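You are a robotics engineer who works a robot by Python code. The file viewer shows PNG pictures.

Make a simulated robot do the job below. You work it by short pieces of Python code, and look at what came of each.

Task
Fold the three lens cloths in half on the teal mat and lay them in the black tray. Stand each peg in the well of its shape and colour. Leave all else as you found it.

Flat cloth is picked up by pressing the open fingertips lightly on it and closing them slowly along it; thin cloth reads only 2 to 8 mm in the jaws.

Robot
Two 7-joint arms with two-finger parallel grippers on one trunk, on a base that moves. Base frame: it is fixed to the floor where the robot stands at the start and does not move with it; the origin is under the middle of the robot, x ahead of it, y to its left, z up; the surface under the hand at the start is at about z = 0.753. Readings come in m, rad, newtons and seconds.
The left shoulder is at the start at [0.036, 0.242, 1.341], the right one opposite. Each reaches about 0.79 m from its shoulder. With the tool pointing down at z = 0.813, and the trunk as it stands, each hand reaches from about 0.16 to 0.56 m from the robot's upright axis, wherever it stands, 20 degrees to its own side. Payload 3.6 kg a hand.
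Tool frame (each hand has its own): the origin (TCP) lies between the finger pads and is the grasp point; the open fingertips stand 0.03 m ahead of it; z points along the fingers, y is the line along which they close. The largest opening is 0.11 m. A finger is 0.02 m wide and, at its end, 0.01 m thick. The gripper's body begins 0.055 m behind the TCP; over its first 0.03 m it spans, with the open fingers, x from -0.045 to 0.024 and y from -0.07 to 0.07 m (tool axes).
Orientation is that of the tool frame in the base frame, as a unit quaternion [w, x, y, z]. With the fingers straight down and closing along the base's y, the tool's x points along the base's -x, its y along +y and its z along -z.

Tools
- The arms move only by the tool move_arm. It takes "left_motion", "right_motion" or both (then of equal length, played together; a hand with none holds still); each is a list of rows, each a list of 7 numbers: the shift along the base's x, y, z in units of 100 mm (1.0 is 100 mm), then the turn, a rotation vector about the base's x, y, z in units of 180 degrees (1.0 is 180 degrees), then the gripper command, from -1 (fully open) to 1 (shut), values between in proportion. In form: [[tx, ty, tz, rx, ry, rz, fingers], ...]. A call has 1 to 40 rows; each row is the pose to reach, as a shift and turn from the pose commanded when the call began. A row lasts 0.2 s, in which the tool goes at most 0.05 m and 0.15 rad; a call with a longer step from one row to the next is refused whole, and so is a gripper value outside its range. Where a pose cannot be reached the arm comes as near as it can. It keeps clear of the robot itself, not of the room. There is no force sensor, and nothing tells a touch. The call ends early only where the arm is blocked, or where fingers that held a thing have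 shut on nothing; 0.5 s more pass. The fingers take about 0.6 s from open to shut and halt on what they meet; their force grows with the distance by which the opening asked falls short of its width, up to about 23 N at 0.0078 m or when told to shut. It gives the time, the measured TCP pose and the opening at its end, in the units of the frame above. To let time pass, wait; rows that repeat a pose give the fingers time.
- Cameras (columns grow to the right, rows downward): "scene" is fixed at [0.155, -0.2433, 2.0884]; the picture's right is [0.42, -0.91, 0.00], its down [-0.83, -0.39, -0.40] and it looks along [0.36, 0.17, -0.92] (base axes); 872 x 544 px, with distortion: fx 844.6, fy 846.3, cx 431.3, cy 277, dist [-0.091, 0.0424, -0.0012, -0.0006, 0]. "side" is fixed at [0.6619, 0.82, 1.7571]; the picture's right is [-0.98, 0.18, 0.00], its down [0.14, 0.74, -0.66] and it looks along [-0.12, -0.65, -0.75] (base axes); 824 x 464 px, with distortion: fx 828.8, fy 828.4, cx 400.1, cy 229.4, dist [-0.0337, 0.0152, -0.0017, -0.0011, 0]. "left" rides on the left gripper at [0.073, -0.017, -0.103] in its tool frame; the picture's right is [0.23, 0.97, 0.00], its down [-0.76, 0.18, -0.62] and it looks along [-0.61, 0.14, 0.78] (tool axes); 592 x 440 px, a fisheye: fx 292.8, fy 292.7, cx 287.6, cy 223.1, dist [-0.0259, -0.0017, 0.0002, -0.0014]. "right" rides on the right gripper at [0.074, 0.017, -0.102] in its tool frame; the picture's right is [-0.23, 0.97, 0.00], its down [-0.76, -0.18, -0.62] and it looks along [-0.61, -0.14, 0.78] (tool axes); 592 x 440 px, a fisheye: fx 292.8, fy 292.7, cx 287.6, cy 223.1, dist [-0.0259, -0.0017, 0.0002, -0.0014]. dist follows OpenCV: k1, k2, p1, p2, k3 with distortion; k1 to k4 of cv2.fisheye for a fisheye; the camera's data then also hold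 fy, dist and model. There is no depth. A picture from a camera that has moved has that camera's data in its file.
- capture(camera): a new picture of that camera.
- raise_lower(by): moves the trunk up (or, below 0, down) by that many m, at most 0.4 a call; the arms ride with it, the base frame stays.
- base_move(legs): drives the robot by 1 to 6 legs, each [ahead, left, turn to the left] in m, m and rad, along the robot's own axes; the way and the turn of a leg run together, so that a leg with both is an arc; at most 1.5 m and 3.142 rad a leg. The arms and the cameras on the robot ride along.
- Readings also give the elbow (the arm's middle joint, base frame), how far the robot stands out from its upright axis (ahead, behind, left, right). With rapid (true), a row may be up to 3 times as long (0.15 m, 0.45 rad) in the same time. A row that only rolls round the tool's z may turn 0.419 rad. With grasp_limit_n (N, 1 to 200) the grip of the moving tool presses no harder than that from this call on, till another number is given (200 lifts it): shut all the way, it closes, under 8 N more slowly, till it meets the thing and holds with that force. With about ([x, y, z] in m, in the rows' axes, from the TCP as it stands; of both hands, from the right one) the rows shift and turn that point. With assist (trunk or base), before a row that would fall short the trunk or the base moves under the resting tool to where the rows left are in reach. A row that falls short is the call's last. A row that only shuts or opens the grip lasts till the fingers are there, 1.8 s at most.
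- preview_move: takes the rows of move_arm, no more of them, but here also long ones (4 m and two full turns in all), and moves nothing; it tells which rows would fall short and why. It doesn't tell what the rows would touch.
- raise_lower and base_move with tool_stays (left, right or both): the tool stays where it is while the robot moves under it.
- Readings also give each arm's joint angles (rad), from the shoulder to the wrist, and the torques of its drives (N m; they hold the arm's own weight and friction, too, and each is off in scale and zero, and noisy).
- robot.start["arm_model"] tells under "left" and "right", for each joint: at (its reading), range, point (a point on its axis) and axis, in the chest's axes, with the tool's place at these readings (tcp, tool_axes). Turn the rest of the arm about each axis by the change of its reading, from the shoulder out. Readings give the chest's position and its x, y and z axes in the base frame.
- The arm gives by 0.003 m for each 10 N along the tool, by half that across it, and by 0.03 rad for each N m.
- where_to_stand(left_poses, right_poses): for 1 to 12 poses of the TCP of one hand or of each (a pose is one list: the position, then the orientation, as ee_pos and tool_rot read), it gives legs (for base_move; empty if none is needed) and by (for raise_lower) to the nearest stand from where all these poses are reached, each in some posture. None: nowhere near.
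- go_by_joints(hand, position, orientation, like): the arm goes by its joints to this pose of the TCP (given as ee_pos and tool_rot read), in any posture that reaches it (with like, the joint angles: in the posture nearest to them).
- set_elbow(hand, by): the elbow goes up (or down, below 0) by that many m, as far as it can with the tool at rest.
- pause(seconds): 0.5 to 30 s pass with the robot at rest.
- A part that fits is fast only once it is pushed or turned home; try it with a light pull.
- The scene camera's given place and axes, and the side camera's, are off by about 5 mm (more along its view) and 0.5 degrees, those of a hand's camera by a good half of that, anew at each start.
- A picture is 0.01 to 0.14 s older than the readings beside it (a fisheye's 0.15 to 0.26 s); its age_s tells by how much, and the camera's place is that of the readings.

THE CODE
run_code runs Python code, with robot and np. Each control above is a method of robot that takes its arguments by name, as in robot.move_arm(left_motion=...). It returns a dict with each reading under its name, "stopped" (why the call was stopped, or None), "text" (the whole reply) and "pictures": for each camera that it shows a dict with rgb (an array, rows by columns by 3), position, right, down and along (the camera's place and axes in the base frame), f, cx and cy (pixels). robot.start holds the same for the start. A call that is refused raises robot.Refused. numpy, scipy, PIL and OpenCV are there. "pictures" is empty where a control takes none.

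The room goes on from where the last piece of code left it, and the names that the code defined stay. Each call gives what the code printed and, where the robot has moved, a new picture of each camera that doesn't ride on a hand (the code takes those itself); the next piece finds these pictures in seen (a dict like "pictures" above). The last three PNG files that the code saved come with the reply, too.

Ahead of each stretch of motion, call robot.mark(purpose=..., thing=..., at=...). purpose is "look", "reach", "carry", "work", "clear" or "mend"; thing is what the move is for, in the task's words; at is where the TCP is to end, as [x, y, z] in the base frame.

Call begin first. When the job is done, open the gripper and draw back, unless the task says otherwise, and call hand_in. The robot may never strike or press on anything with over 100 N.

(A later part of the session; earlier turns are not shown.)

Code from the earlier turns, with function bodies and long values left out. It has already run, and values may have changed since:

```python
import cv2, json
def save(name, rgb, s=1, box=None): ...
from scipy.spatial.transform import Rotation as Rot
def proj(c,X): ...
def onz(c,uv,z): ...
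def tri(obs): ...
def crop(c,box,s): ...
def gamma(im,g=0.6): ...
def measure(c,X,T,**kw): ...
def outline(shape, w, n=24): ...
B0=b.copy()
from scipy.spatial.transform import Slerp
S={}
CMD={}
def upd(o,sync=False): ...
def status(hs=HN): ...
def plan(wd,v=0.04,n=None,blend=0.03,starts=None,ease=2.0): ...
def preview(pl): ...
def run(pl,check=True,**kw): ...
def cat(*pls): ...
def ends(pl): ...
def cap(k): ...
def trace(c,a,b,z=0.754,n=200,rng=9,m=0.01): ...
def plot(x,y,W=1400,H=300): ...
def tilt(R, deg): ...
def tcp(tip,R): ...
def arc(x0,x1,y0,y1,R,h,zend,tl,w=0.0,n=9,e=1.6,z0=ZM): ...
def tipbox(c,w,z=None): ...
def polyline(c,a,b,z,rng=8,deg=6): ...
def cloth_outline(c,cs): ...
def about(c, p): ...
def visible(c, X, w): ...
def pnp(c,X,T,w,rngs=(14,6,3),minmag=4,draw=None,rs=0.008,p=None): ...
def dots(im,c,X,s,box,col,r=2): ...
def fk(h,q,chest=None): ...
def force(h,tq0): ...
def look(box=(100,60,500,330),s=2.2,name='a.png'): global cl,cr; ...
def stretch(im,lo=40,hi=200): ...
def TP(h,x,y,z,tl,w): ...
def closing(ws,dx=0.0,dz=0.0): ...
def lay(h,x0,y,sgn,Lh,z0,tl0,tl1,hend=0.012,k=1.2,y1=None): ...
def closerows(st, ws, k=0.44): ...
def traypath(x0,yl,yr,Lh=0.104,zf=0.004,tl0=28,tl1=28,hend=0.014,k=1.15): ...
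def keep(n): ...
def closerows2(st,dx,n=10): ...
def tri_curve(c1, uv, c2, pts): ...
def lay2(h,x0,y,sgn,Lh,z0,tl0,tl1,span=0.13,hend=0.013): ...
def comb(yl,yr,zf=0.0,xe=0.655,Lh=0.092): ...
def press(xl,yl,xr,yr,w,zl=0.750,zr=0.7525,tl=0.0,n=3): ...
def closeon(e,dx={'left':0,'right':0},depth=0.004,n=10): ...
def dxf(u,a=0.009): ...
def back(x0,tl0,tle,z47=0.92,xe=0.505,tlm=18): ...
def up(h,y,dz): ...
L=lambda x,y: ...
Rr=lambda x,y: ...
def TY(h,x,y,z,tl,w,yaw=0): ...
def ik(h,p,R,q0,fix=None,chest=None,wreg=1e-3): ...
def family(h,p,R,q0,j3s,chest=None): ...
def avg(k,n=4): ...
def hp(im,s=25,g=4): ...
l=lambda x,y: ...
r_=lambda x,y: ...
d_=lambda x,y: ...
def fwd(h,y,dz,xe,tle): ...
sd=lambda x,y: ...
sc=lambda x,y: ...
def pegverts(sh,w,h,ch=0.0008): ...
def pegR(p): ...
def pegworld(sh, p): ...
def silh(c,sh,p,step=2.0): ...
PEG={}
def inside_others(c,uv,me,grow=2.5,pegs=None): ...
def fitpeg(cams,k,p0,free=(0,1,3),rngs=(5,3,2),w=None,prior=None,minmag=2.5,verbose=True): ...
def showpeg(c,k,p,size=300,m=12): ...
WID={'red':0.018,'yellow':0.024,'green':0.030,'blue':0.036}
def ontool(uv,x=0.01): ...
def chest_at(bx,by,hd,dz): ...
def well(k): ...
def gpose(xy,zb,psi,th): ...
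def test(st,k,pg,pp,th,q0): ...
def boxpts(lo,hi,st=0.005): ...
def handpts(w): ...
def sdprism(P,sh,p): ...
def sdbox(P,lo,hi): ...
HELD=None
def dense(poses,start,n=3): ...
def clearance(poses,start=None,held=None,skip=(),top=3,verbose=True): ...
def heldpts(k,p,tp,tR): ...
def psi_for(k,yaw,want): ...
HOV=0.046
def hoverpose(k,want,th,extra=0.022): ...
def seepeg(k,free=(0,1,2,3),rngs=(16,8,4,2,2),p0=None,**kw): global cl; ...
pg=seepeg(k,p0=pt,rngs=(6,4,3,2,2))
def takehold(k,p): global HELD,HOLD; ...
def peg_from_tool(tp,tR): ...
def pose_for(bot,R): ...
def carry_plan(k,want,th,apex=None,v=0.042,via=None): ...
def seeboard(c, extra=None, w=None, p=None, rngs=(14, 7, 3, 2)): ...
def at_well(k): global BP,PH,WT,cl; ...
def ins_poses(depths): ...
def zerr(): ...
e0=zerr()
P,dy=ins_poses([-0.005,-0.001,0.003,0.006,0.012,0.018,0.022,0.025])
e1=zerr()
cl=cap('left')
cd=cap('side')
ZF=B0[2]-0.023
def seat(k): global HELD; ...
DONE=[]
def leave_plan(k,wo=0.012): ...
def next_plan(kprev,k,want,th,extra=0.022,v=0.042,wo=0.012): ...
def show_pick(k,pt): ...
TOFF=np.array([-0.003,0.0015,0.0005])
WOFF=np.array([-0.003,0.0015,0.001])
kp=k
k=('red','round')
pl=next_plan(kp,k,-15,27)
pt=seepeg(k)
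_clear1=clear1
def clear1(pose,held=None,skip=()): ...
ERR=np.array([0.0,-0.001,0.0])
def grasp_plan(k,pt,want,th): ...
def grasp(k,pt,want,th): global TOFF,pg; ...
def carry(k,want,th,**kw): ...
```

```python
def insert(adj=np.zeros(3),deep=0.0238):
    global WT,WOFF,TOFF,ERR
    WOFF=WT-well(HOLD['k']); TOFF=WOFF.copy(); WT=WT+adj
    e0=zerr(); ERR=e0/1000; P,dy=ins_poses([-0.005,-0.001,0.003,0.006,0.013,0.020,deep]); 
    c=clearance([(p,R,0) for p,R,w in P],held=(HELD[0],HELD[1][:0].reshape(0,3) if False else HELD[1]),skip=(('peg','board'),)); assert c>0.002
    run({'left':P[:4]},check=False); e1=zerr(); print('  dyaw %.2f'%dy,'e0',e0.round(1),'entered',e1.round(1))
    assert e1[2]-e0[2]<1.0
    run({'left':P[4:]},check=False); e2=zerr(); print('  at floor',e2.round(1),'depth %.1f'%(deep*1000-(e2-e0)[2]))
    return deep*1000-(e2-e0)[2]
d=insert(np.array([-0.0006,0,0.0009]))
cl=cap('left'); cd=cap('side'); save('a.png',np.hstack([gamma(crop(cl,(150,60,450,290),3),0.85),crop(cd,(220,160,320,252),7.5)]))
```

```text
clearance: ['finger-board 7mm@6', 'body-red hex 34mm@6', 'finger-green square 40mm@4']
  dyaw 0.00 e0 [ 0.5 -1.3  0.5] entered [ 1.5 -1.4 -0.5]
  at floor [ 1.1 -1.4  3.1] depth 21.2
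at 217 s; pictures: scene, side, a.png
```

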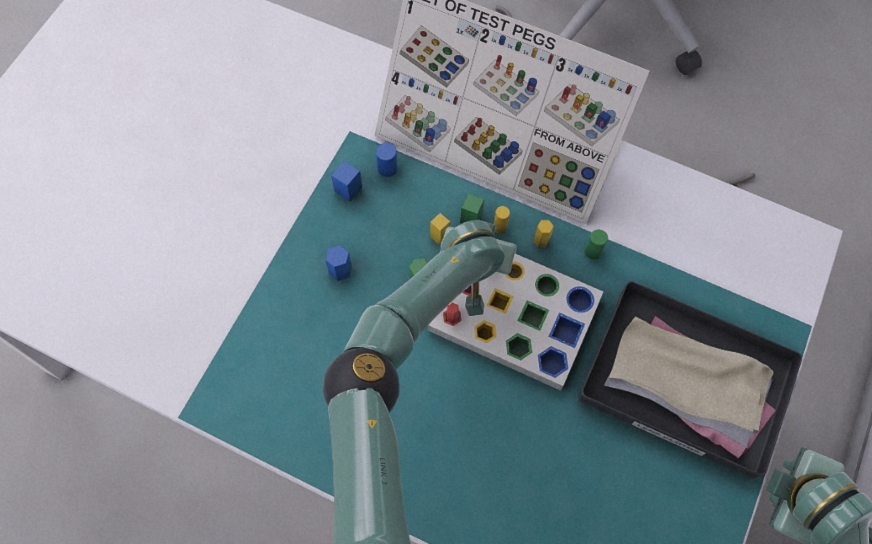

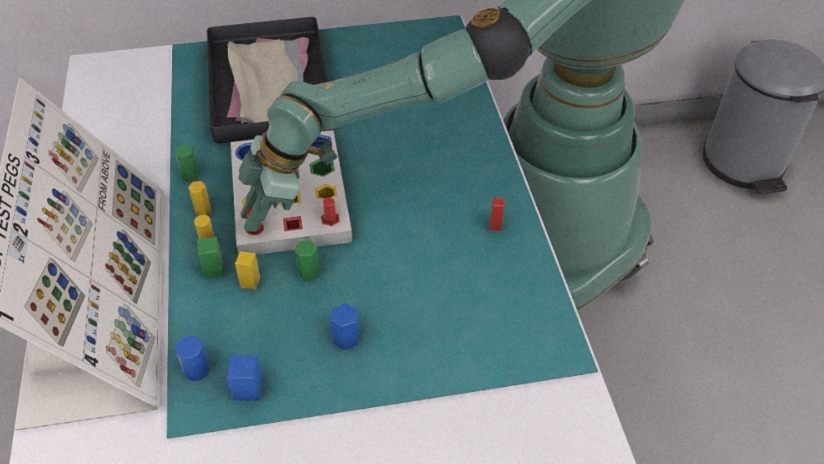

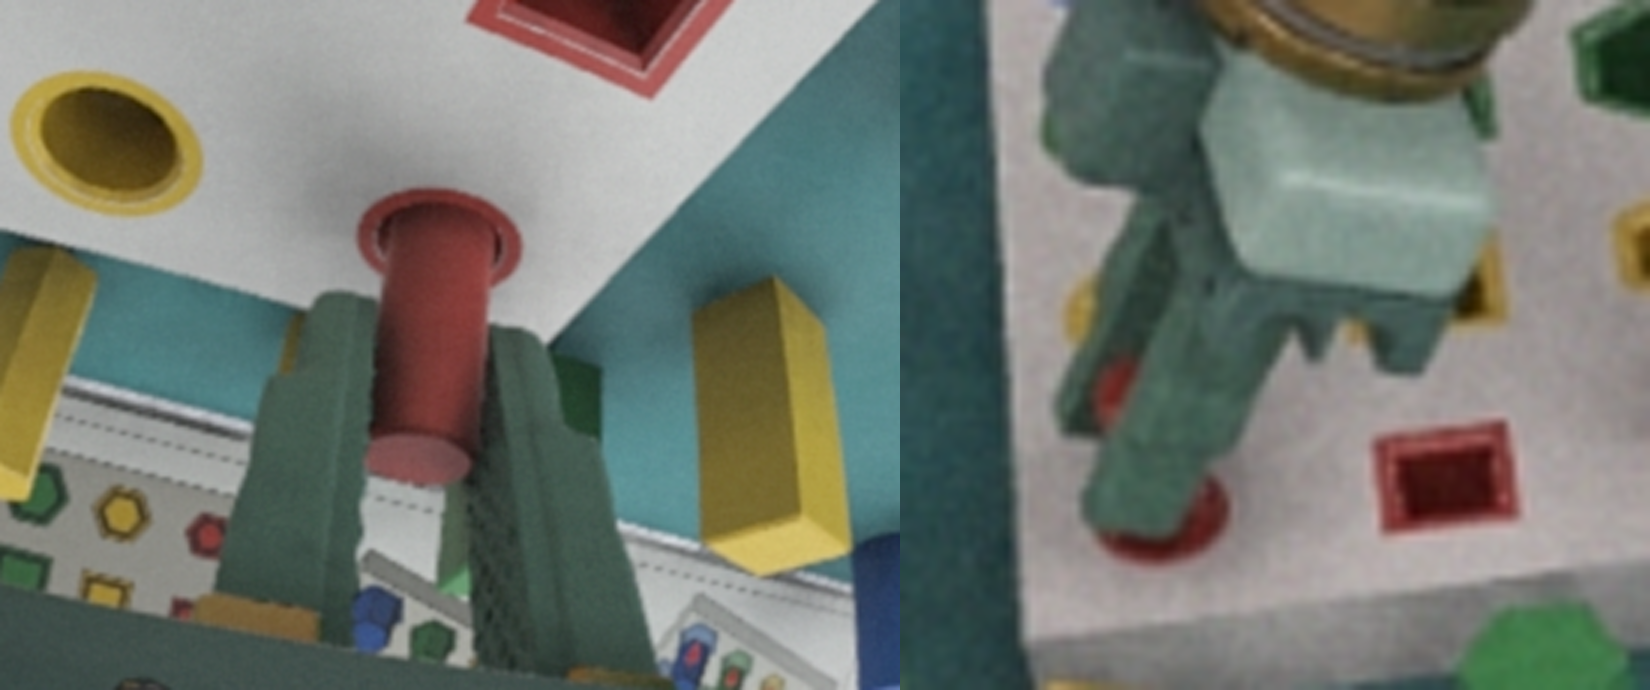

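```python
def next_plan(kprev,k,want,th,extra=0.022,v=0.042,wo=0.012):
    first,up=leave_plan(kprev,wo); hv=hoverpose(k,want,th,extra)
    sl=Slerp([0,1],Rot.concatenate([up[1],hv[1]])); best=None
    p0=first[0][0]; rise=[(p0+[0,0,0.010],up[1],up[2]),(p0+[0,0,0.029],up[1],up[2])]
    for dz in (0.008,0.016,0.026):
        z=max(up[0][2],hv[0][2])+dz
        a=up[0]*0.85+hv[0]*0.15; b=up[0]*0.15+hv[0]*0.85
        W=[(up[0]+[0,0,0.004],up[1],up[2]),(np.r_[a[:2],z],sl(0.15),up[2]*0.7+hv[2]*0.3),(np.r_[b[:2],max(hv[0][2]+0.004,z-0.006)],sl(0.88),hv[2]),hv]
        pl=plan({'left':W},v=v,blend=0.010,starts={'left':rise[-1]},ease=1.5)
        c=clearance(pl['left'][1:],start=pl['left'][0],verbose=False)
        best=pl
        if c>0.0095 or dz==0.026: break
    best['left']=first+rise+best['left']; print('  rows',len(best['left']),'dz',dz); c=clearance(best['left'],start=first[0],top=4); assert c>0.003
    return best
def go_next(kp,k,want,th,extra=0.022,wo=0.012):
    global pt
    seat(kp); pl=next_plan(kp,k,want,th,extra,wo=wo); t=preview(pl); assert 'every row' in t,t
    robot.mark(purpose='clear',thing='%s %s peg'%kp,at=[float(x) for x in CMD['left'][0]+[0,0,0.042]])
    run({'left':pl['left'][:1]},check=False)
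    robot.mark(purpose='reach',thing='%s %s peg'%k,at=[float(x) for x in pl['left'][-1][0]-[0,0,HOV]])
    o=run({'left':pl['left'][1:]},check=False); print('  ',o['stopped'],S['left_gripper_width'],zerr().round(1),S['left_joint angles']); pt=seepeg(k); show_pick(k,pt)
kp=k; k=('red','square'); go_next(kp,k,-16,12)
```

```text
rows 14 dz 0.008
  clearance: ['finger-red round 6mm@0', 'finger-board 7mm@0', 'finger-red hex 20mm@6', 'finger-red square 21mm@13']
   None 0.04 [-0.1 -1.1  0.1] [1.496, 1.81, -1.873, 2.3, 1.47, -1.112, 0.602]
('red', 'square') xyz [ 0.346  -0.0354  0.7548] yaw -13.6 w 18.0 h 60.0 lean 0.0 0.0 sd [0.3  0.05 0.43 0.41] n 95 cost/n 0.13
at 221 s; pictures: scene, side, a.png
```

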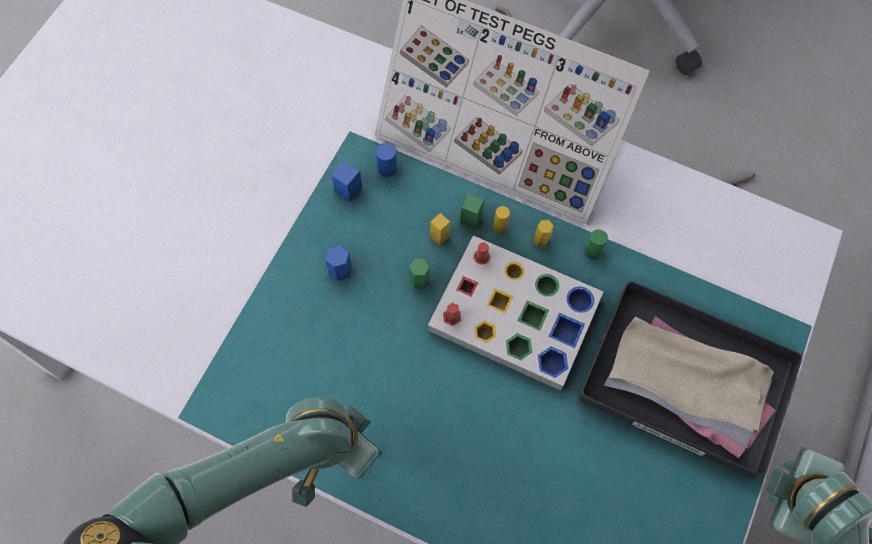

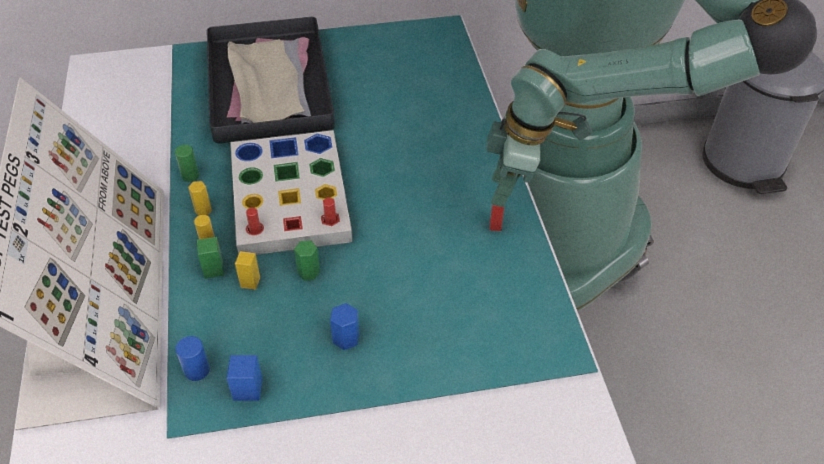

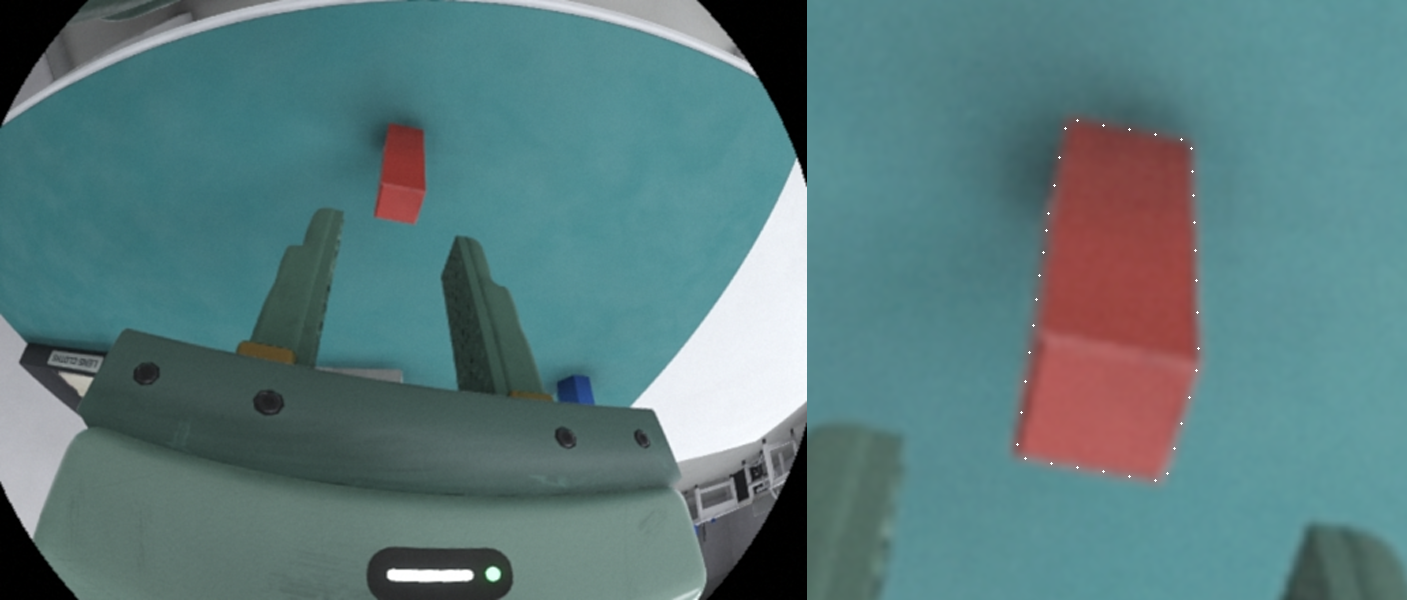

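```python
PICS={}
PICS[k,'pre']=(cl,pt.copy()); grasp(k,pt,-16,12); PICS[k,'grasp']=(cl,pg.copy()); carry(k,0,12); PICS[k,'well']=(cl,PH.copy())
```

```text
clearance: ['finger-red square 10mm@2', 'body-red square 57mm@3', 'finger-board 214mm@3']
  width 0.017 err [-0.5 -1.   0.7]
('red', 'square') xyz [ 0.3462 -0.034   0.7552] yaw -8.3 w 18.0 h 60.0 lean 0.0 0.0 sd [0.28 0.07 0.31 0.62] n 60 cost/n 0.21
  bottom in tool mm [10.8  0.9 62.7] moved [0.2 1.5 0.4]
  carry apex 0.834 rows 12
  clearance: ['peg-board 9mm@11', 'peg-red hex 10mm@9', 'finger-red hex 40mm@10']
   None 0.017 [ 0.1 -1.4  0.2] [1.532, 0.775, -1.693, 1.066, 1.861, -1.271, 0.667]
('red', 'square') xyz [ 0.6669 -0.0778  0.793 ] yaw 3.0 w 18.0 h 60.0 lean 1.2 1.4 sd [0.28 0.21 0.51 0.83 0.41 0.45] n 52 cost/n 0.42
  peg in hand moved mm [-0.82  0.29  0.84]
  board told-true mm [-2.9  2.7  0.5] deg [ 0.07  0.06 -0.16] sd [0.07 0.05 0.1 ] n 245 cost/n 0.03
  well - peg bottom mm [  1.5   1.6 -10.8]
at 225 s; pictures: scene, side, a.png
```

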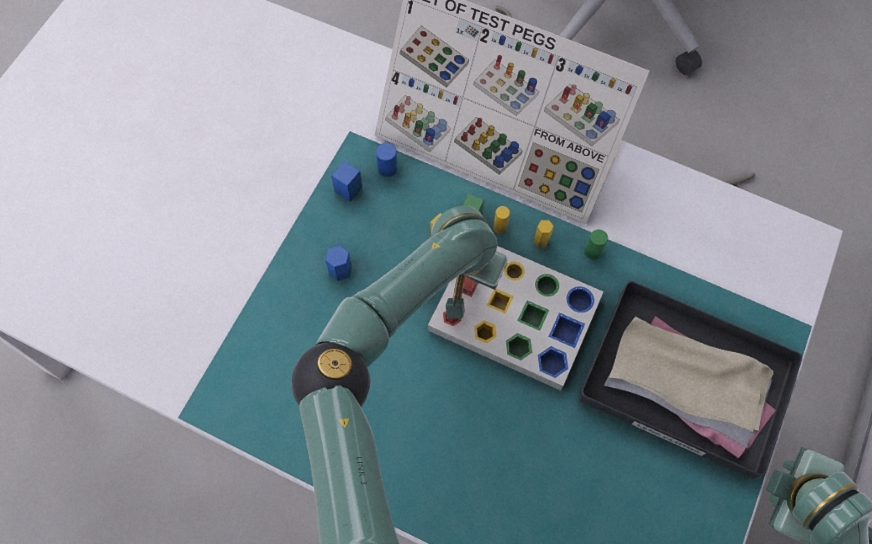

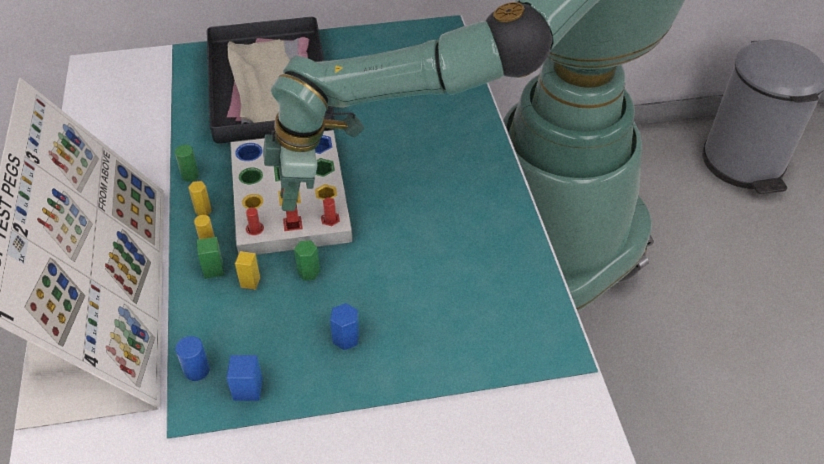

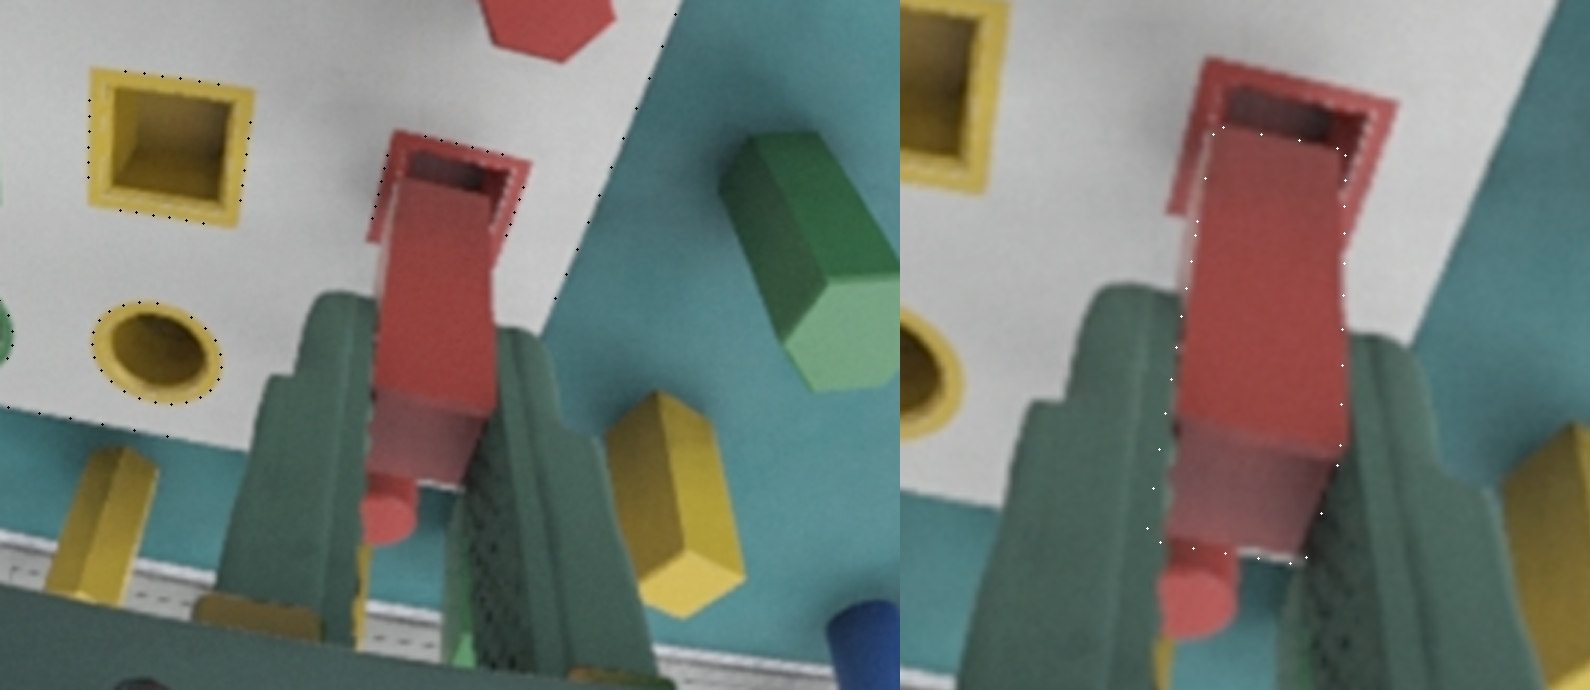

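```python
def hold_from_pre(k,pt,c):
    global HOLD,HELD
    b=c['tR'].inv().apply(pt[:3]-c['tp']); off=b[1]; b[1]=0.0001
    hy=np.degrees(np.arctan2(*c['tR'].apply([0,1,0])[[1,0]]))-90
    p=pt.copy(); p[:3]=c['tp']+c['tR'].apply(b)
    if k[1]!='round': p[3]+=np.radians(hy-psi_for(k,pt[3],hy))
    # the pads set the lean about the jaws' width
    zt=c['tR'].inv().apply([0,0,1.0]); zt[1]=0; zw=c['tR'].apply(zt/np.linalg.norm(zt)); ln=np.cross([0,0,1],zw); p[6:8]=ln[:2]
    HOLD={'k':k,'b':b,'R':c['tR'].inv()*pegR(p)}; HELD=heldpts(k,p,c['tp'],c['tR'])
    print('  bottom in tool mm',(b*1000).round(1),'was off-centre by %.1f'%(off*1000)); return p
def frontedges(c,k,p,rng=3):
    # near edge of the foot, near and far edge of the top: offsets in px along the picture's down
    out=[]
    for z,side in ((0.0008,1),(0.0596,1),(0.0592,-1)):
        X,T=outline(k[1],p[4]-(0.0008 if z==0.0596 else 0),48); X=pegR(p).apply(X+[0,0,z])+p[:3]; T=pegR(p).apply(T)
        q=c['tR'].inv().apply(X-(p[:3]+[0,0,z])); m=(side*q[:,0]>0.25*p[4]*0.8)&(np.abs(q[:,1])<0.33*p[4])
        e,n,ok,mag=measure(c,X[m],T[m],rng=rng,minmag=2.5); d=((e-proj(c,X[m]))*n).sum(1)/n[:,1]
        out.append(np.median(d[ok]) if ok.any() else np.nan)
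    return np.round(out,1)
def at_well(k,new=True):
    global cl,WT,PH,BP
    if new: cl=avg('left',2)
    PH=peg_from_tool(cl['tp'],cl['tR']); fe=frontedges(cl,k,PH); print('  foot/top edge offsets px',fe)
    BP,tr=seeboard(cl,(k,PH)); WT=tr(well(k))
    print('  well - peg bottom mm',np.round((WT-PH[:3])*1000,1))
    box=(150,60,450,290); s=3; im=gamma(crop(cl,box,s),0.85); dots(im,cl,seeboard.X,s,box,(0,0,0),1)
    save('a.png',np.hstack([im,showpeg(cl,k,PH,690,30)])); return fe
cg=PICS[k,'grasp'][0]; p=hold_from_pre(k,PICS[k,'pre'][1],cg); print('at grasp',frontedges(cg,k,p),'pre',frontedges(PICS[k,'pre'][0],k,PICS[k,'pre'][1]))
at_well(k,False)
```

```text
bottom in tool mm [10.8  0.1 63.1] was off-centre by -0.6
at grasp [-0.1  2.3  0.6] pre [-0.1 -1.3  0.1]
  foot/top edge offsets px [-0.2  2.2  0.9]
  board told-true mm [-2.9  2.7  0.5] deg [ 0.07  0.06 -0.16] sd [0.07 0.05 0.1 ] n 246 cost/n 0.03
  well - peg bottom mm [ 0.6  2.7 -9.6]
at 225 s; pictures: a.png
```

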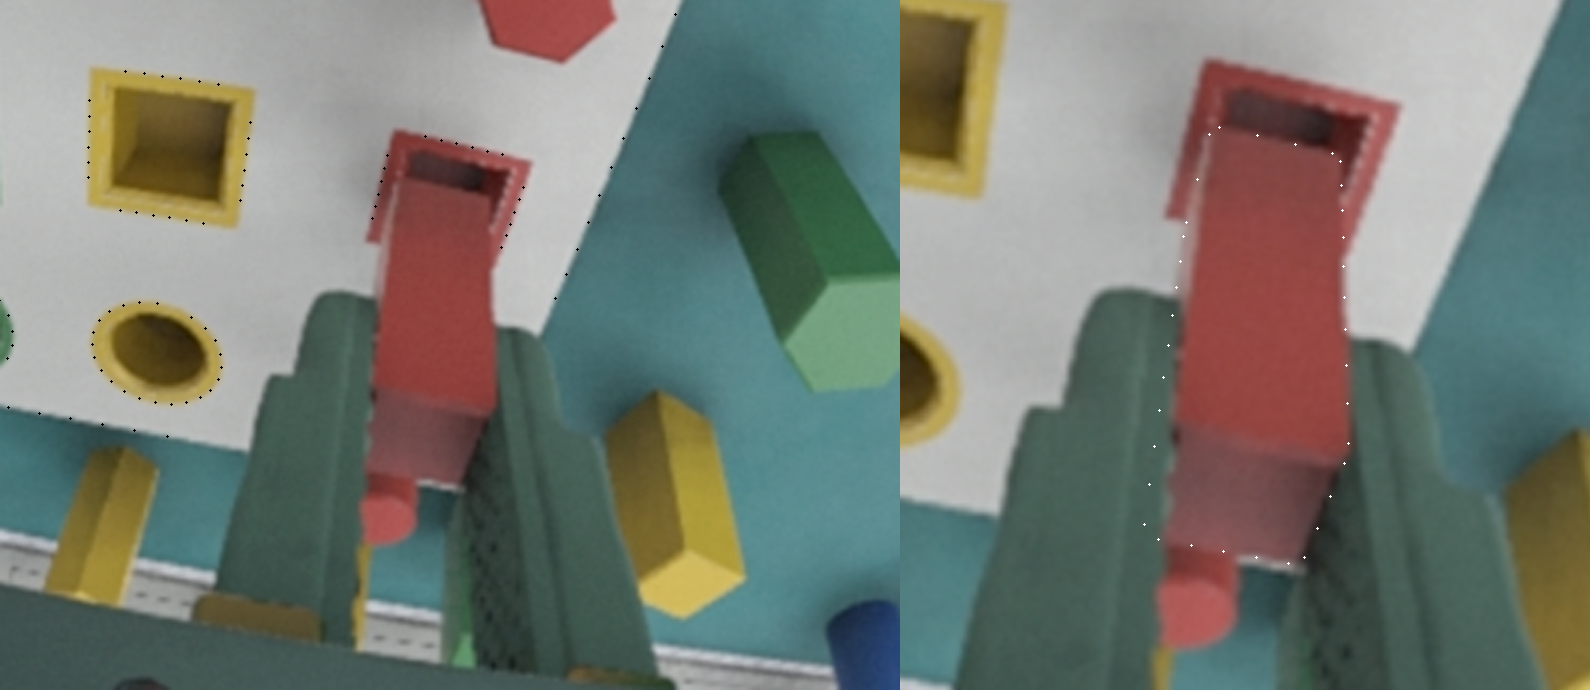

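```python
d=insert()
cl=cap('left'); cd=cap('side'); save('a.png',np.hstack([gamma(crop(cl,(150,60,450,290),3),0.85),crop(cd,(240,160,340,252),7.5)]))
```

```text
clearance: ['finger-board 9mm@6', 'finger-red hex 37mm@6', 'finger-red round 38mm@2']
  dyaw -0.08 e0 [ 0.1 -1.4  0.2] entered [ 0.4 -1.1 -0.4]
  at floor [ 0.2 -1.1  3.1] depth 20.9
at 227 s; pictures: scene, side, a.png
```

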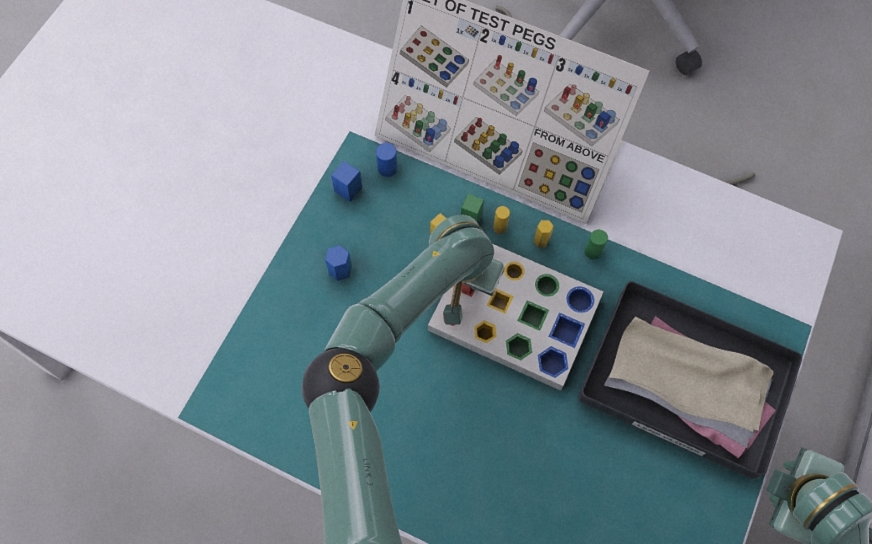

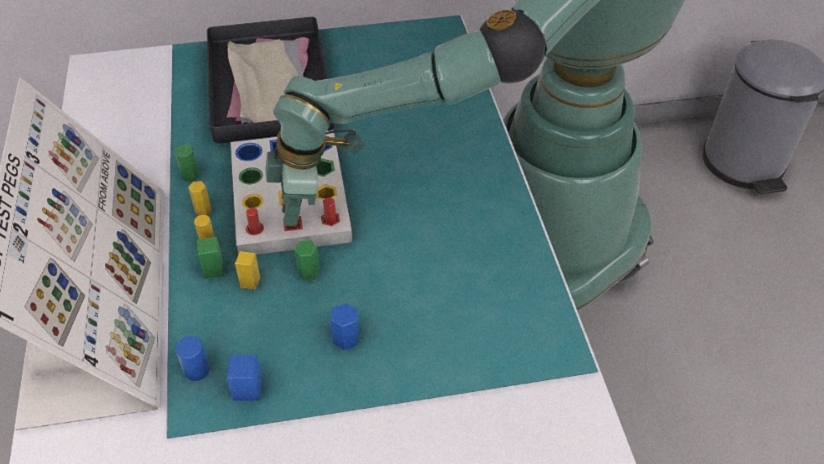

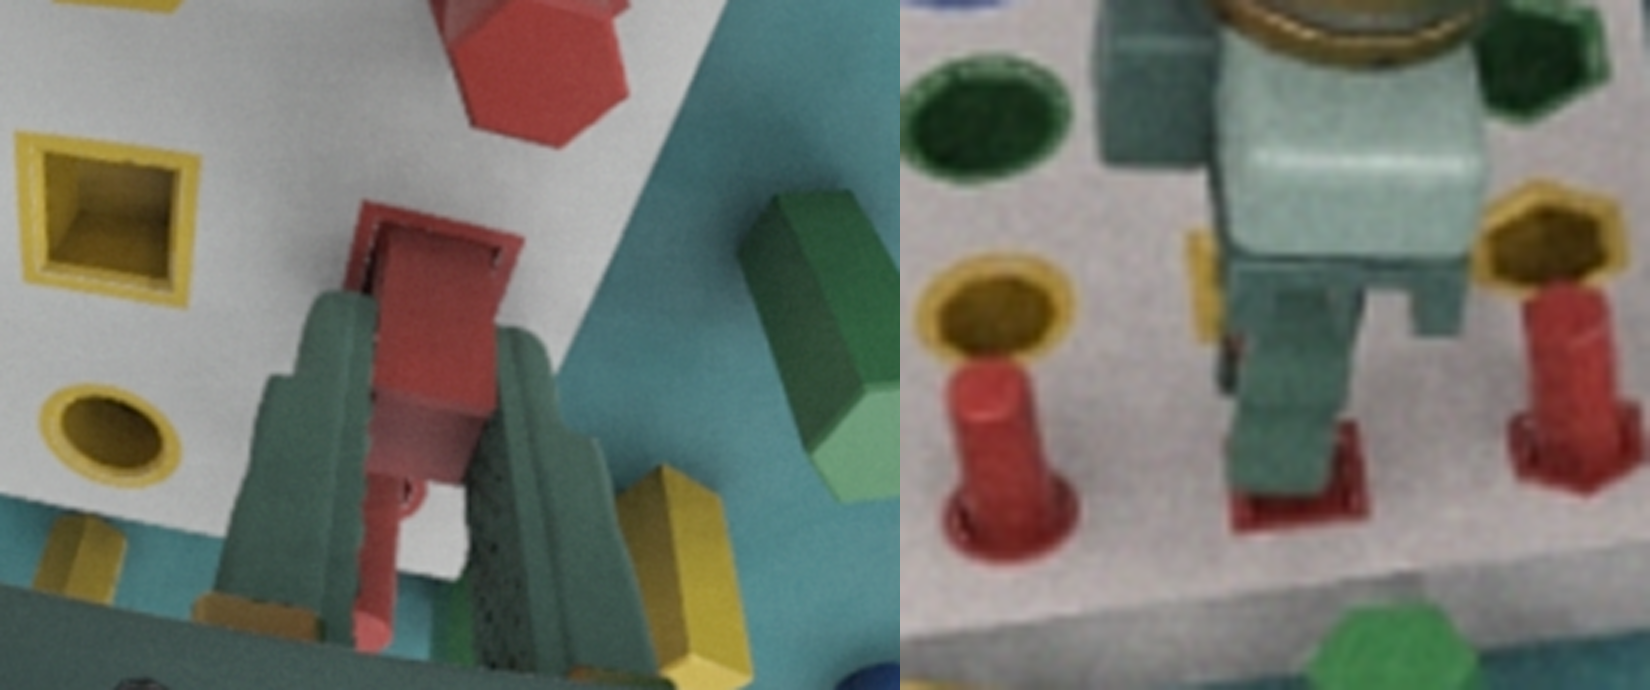

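```python
ZF=B0[2]-0.0222
seat(k); p,R,_=CMD['left']
robot.mark(purpose='clear',thing='red square peg',at=[float(x) for x in p+[0,0,0.06]])
run({'left':[(p,R,0.030),(p+[0,0,0.010],R,0.030),(p+[0,0,0.030],R,0.030),(p+[0,0,0.050],R,0.036),(p+[0,0,0.060],R,0.046)]},check=False)
robot.mark(purpose='reach',thing='yellow hex peg',at=[0.807,-0.156,0.816])
b=np.array(S['robot x, y, heading']); th=-0.38-b[2]; d=np.array([0.058,-0.24])-b[:2]
d=Rot.from_rotvec([0,0,-b[2]-th/2]).apply([d[0],d[1],0])[:2]/(np.sin(th/2)/(th/2)); print(d,th)
o=robot.base_move(legs=[[float(d[0]),float(d[1]),float(th)]]); upd(o,True); status()
cl=avg('left',2); ERR=np.zeros(3); BP,tr=seeboard(cl,p=np.r_[WOFF,0,0,0])
save('a.png',cv2.resize(cl['rgb'],None,fx=1.5,fy=1.5,interpolation=cv2.INTER_CUBIC))
```

```text
[-0.02495257  0.2248951 ] -0.377
t 230.8 stopped None base [0.0545, -0.2341, -0.379] chest [0.1095, -0.2547, 1.1787] [0.9185, -0.3637, -0.1548]
left [0.7822, -0.1034, 0.8829] err mm [0. 0. 0.] deg [0. 0. 0.] w 0.0465 elbow [0.51, 0.066, 1.1351] 
   q [1.566, 0.801, -1.66, 1.101, 1.874, -1.347, 0.698] tq [15.29, 0.99, 8.91, 0.77, 0.09, 0.18, 0.15]
right [0.4545, -0.5627, 0.9253] err mm [0. 0. 0.] deg [0. 0. 0.] w 0.0391 elbow [0.1779, -0.6271, 0.9329] 
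   q [0.712, 0.305, -0.532, 2.033, 2.367, 2.742, 1.07] tq [11.92, 1.17, 1.41, 4.51, -0.15, -0.03, -0.08]
  board told-true mm [-3.5  2.8  1.9] deg [ 0.26 -0.29 -0.1 ] sd [0.07 0.1  0.38] n 136 cost/n 0.02
at 231 s; pictures: scene, side, a.png
```

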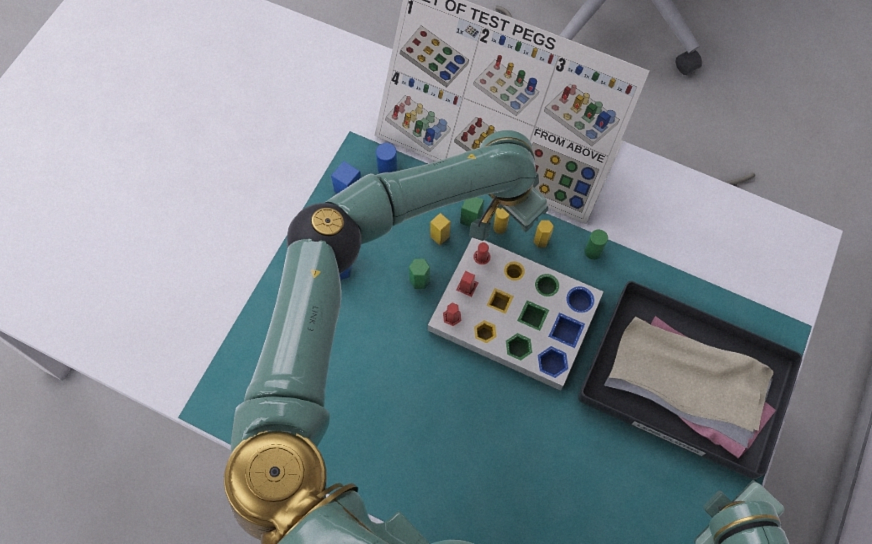

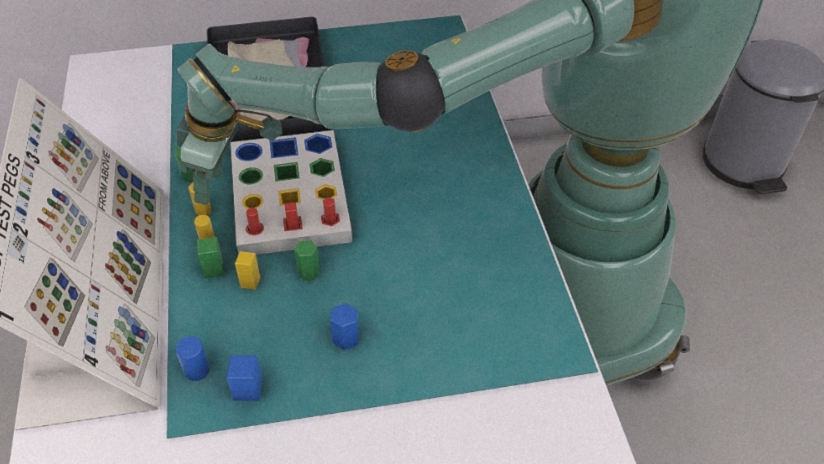

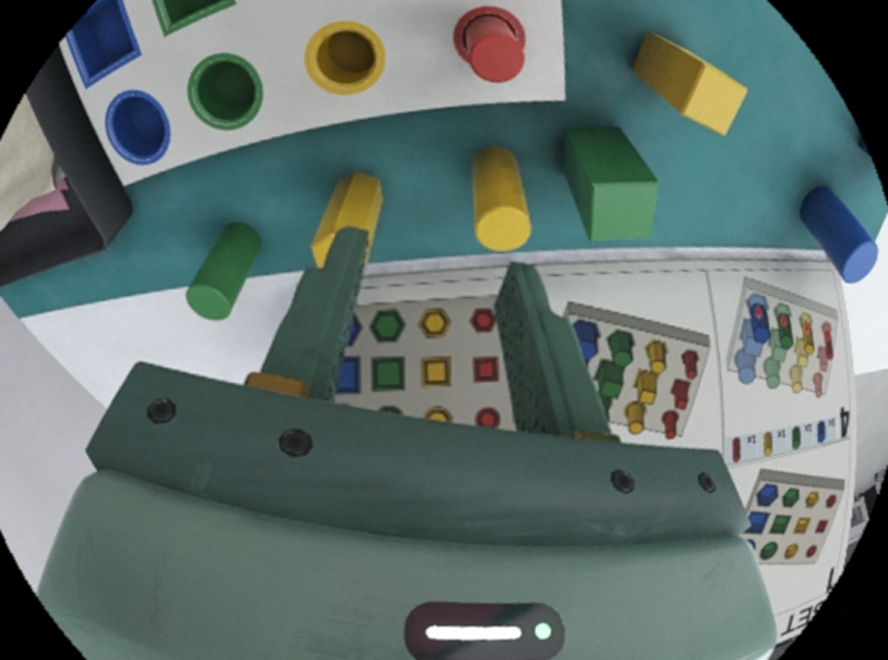

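```python
print('sheet foot',[onz(cl,L(*p),0.752).round(3) for p in ((400,266),(600,264),(800,262))])
cs=cap('scene'); cd=cap('side')
print('sheet top right',tri([(cs,np.array([648,70.])),(cd,np.array([20,79.]))]))
TOFF=np.array([-0.0035,0.0028,0.001]); WOFF=TOFF.copy()
def seepeg(k,free=(0,1,2,3),rngs=(14,8,4,2,2),p0=None,**kw):
    global cl
    cl=avg('left',2)
    if p0 is None: p0=PEG[k].copy(); p0[:3]+=TOFF
    p=fitpeg([cl],k,p0,free=(0,1),rngs=rngs[:2],verbose=False,**kw)
    p=fitpeg([cl],k,p,free=free,rngs=rngs[1:],**kw)
    q=p.copy(); q[2]=0.35*p[2]+0.65*0.7535      # the peg stands on the mat
    return fitpeg([cl],k,q,free=(0,1,3),rngs=(3,2),**kw)
k=('yellow','hex'); hv=hoverpose(k,-1.5,22)
pl=plan({'left':[hv]},v=0.03); clearance(pl['left']); run(pl); print(zerr()); pt=seepeg(k); show_pick(k,pt)
```

```text
sheet foot [array([ 0.874, -0.147,  0.752]), array([ 0.885, -0.014,  0.752]), array([0.888, 0.166, 0.752])]
sheet top right (array([ 1.02999654, -0.21770985,  1.01392012]), [array([-0.4,  0.7]), array([-0.8, -0.4])])
  clearance: ['finger-yellow hex 20mm@4', 'finger-yellow round 28mm@3', 'finger-sheet 44mm@5']
[ 0.52009268  0.53430453 -0.22620625]
('yellow', 'hex') xyz [ 0.813  -0.1552  0.7535] yaw 24.3 w 24.0 h 60.0 lean 0.0 0.0 sd [0.22 0.05 0.26 0.56] n 113 cost/n 0.09
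('yellow', 'hex') xyz [ 0.813  -0.1552  0.7535] yaw 24.3 w 24.0 h 60.0 lean 0.0 0.0 sd [0.07 0.04 0.52] n 113 cost/n 0.09
at 232 s; pictures: scene, side, a.png
```

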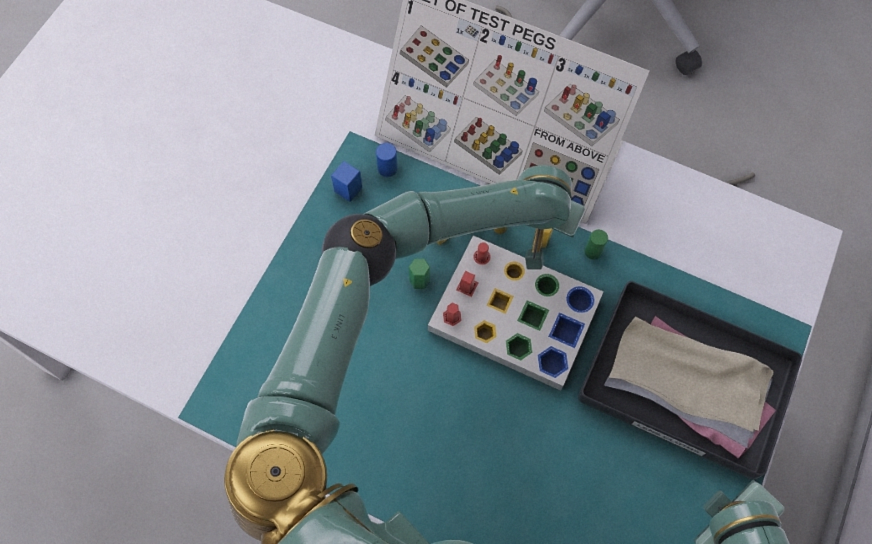

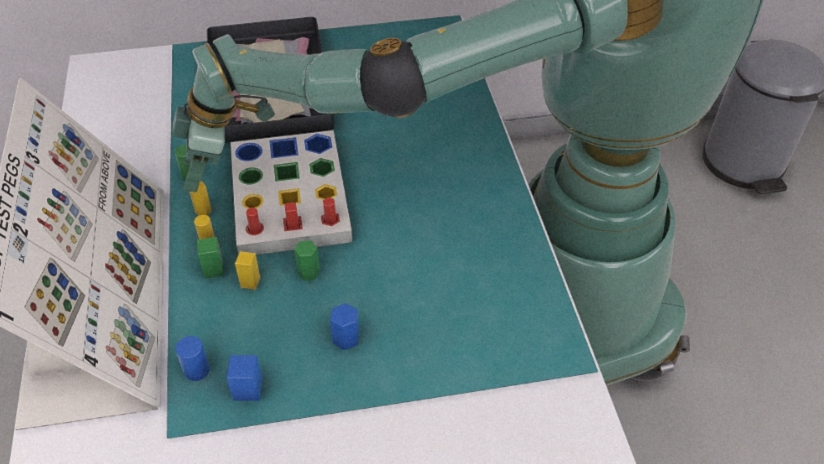

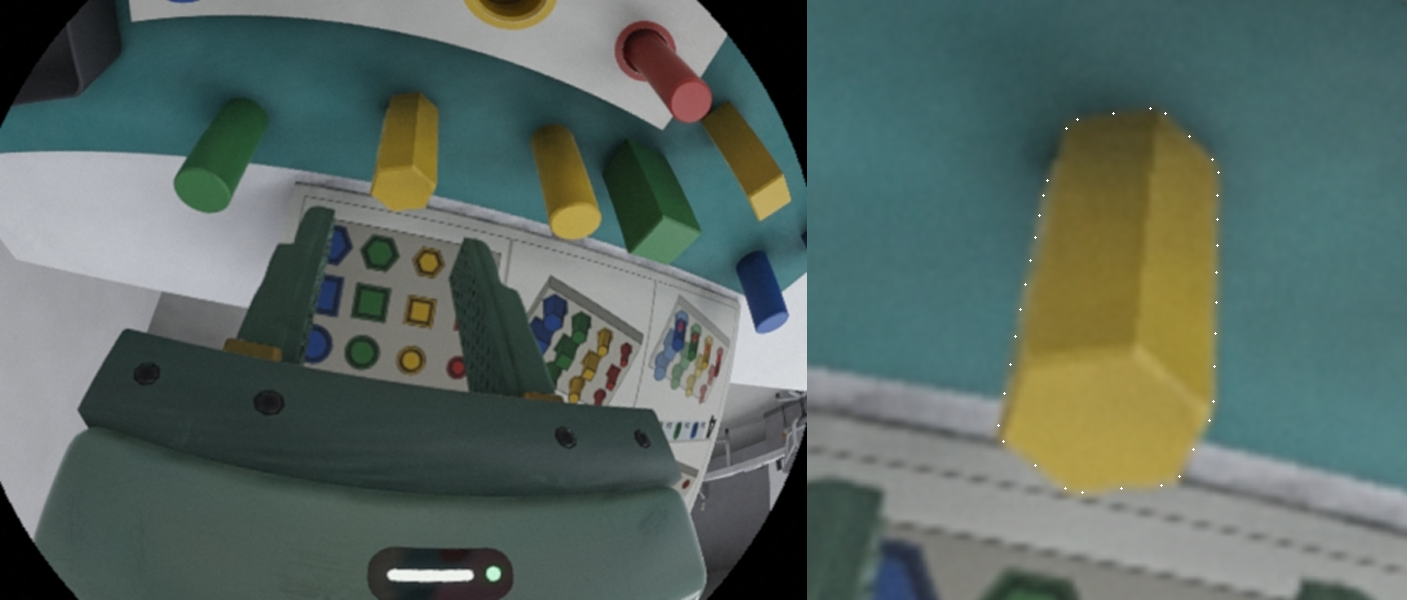

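```python
def grasp(k,pt,want,th):
    global TOFF,ERR,cl
    TOFF=np.r_[pt[:2]-PEG[k][:2],np.clip(pt[2]-0.753,-0.002,0.002)]; ERR=zerr()/1000
    PICS[k,'pre']=(cl,pt.copy())
    pl=grasp_plan(k,pt,want,th); c=clearance(pl['left'][:-1]); assert c>0.003
    o=run(pl); w=S['left_gripper_width']; print('  width',w,'err',zerr().round(1))
    assert o['stopped'] is None and -0.003<w-WID[k[0]]<0.0008
    cl=cap('left'); p=hold_from_pre(k,pt,cl); PICS[k,'grasp']=(cl,p); print('  edges at grasp',frontedges(cl,k,p))
def carry(k,want,th,**kw):
    robot.mark(purpose='carry',thing='%s %s peg'%k,at=[float(x) for x in gpose(well(k)[:2],ZF,psi_for(k,B0[3],want),th)[0]])
    pl=carry_plan(k,want,th,**kw); o=run(pl); print('  ',o['stopped'],S['left_gripper_width'],zerr().round(1),S['left_joint angles']); return at_well(k)
pt[3]=np.radians(26); grasp(k,pt,-1.5,22); fe=carry(k,-30,22)
```

```text
clearance: ['finger-yellow hex 11mm@2', 'finger-yellow round 24mm@3', 'finger-sheet 36mm@3']
  width 0.0232 err [ 0.6  0.3 -0.4]
  bottom in tool mm [19.8  0.1 59.6] was off-centre by 0.1
  edges at grasp [0.7 0.9 2.2]
  carry apex 0.8 rows 8
  clearance: ['peg-board 10mm@7', 'finger-red hex 29mm@7', 'peg-red hex 31mm@7']
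   None 0.0232 [ 0.6  0.4 -0.4] [1.522, 1.14, -1.826, 2.056, 1.248, -1.154, 1.299]
  foot/top edge offsets px [0.4 0.1 2.2]
  board told-true mm [-2.1  2.3  1.7] deg [ 0.04 -0.19 -0.14] sd [0.09 0.06 0.11] n 184 cost/n 0.03
  well - peg bottom mm [-0.1 -0.9 -8.9]
at 237 s; pictures: scene, side, a.png
```

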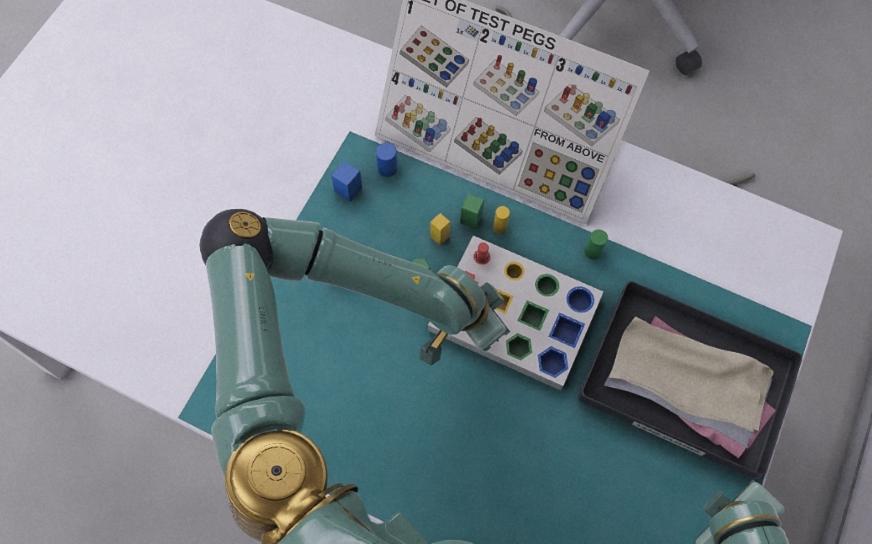

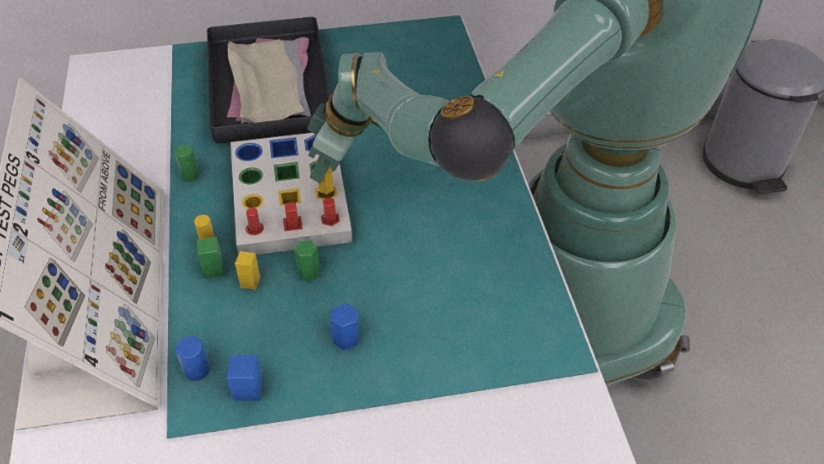

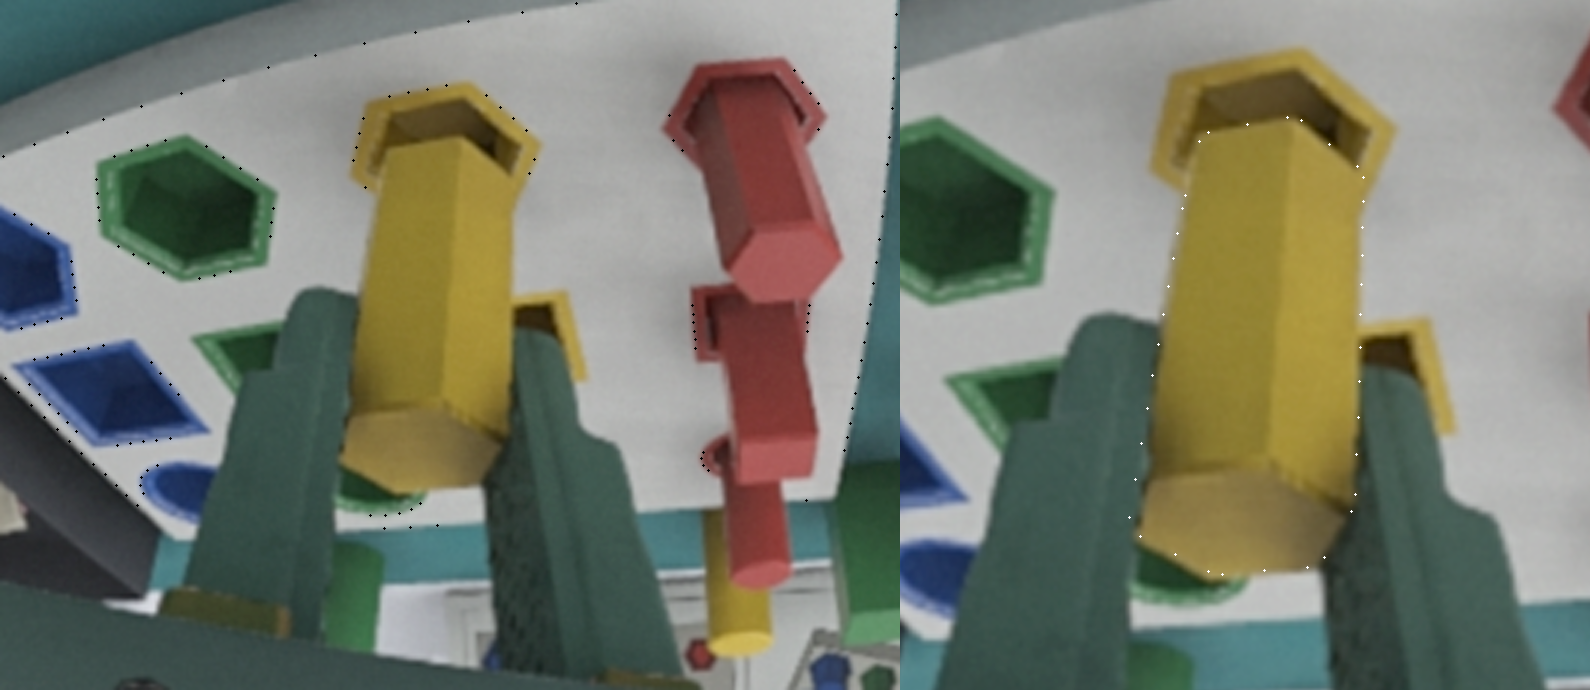

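```python
d=insert(deep=0.023); assert 19.5<d<23.5
kp=k; k=('green','round'); go_next(kp,k,-14,27)
```

```text
clearance: ['finger-board 8mm@6', 'finger-red hex 16mm@6', 'peg-red hex 31mm@0']
  dyaw -0.55 e0 [ 0.6  0.4 -0.4] entered [ 1.4  0.2 -0.9]
  at floor [1.1 0.3 1.4] depth 21.2
  rows 11 dz 0.008
  clearance: ['finger-yellow hex 5mm@0', 'finger-board 8mm@0', 'finger-red hex 13mm@0', 'finger-sheet 16mm@10']
   None 0.0512 [ 1.4  0.5 -1. ] [1.503, 0.412, -1.641, 0.784, 1.539, -1.072, 0.935]
('green', 'round') xyz [ 0.8338 -0.2461  0.752 ] yaw 0.0 w 30.0 h 60.0 lean 0.0 0.0 sd [0.24 0.05 0.24] n 107 cost/n 0.36
('green', 'round') xyz [ 0.8329 -0.246   0.753 ] yaw 0.0 w 30.0 h 60.0 lean 0.0 0.0 sd [0.08 0.05] n 110 cost/n 0.40
at 242 s; pictures: scene, side, a.png
```

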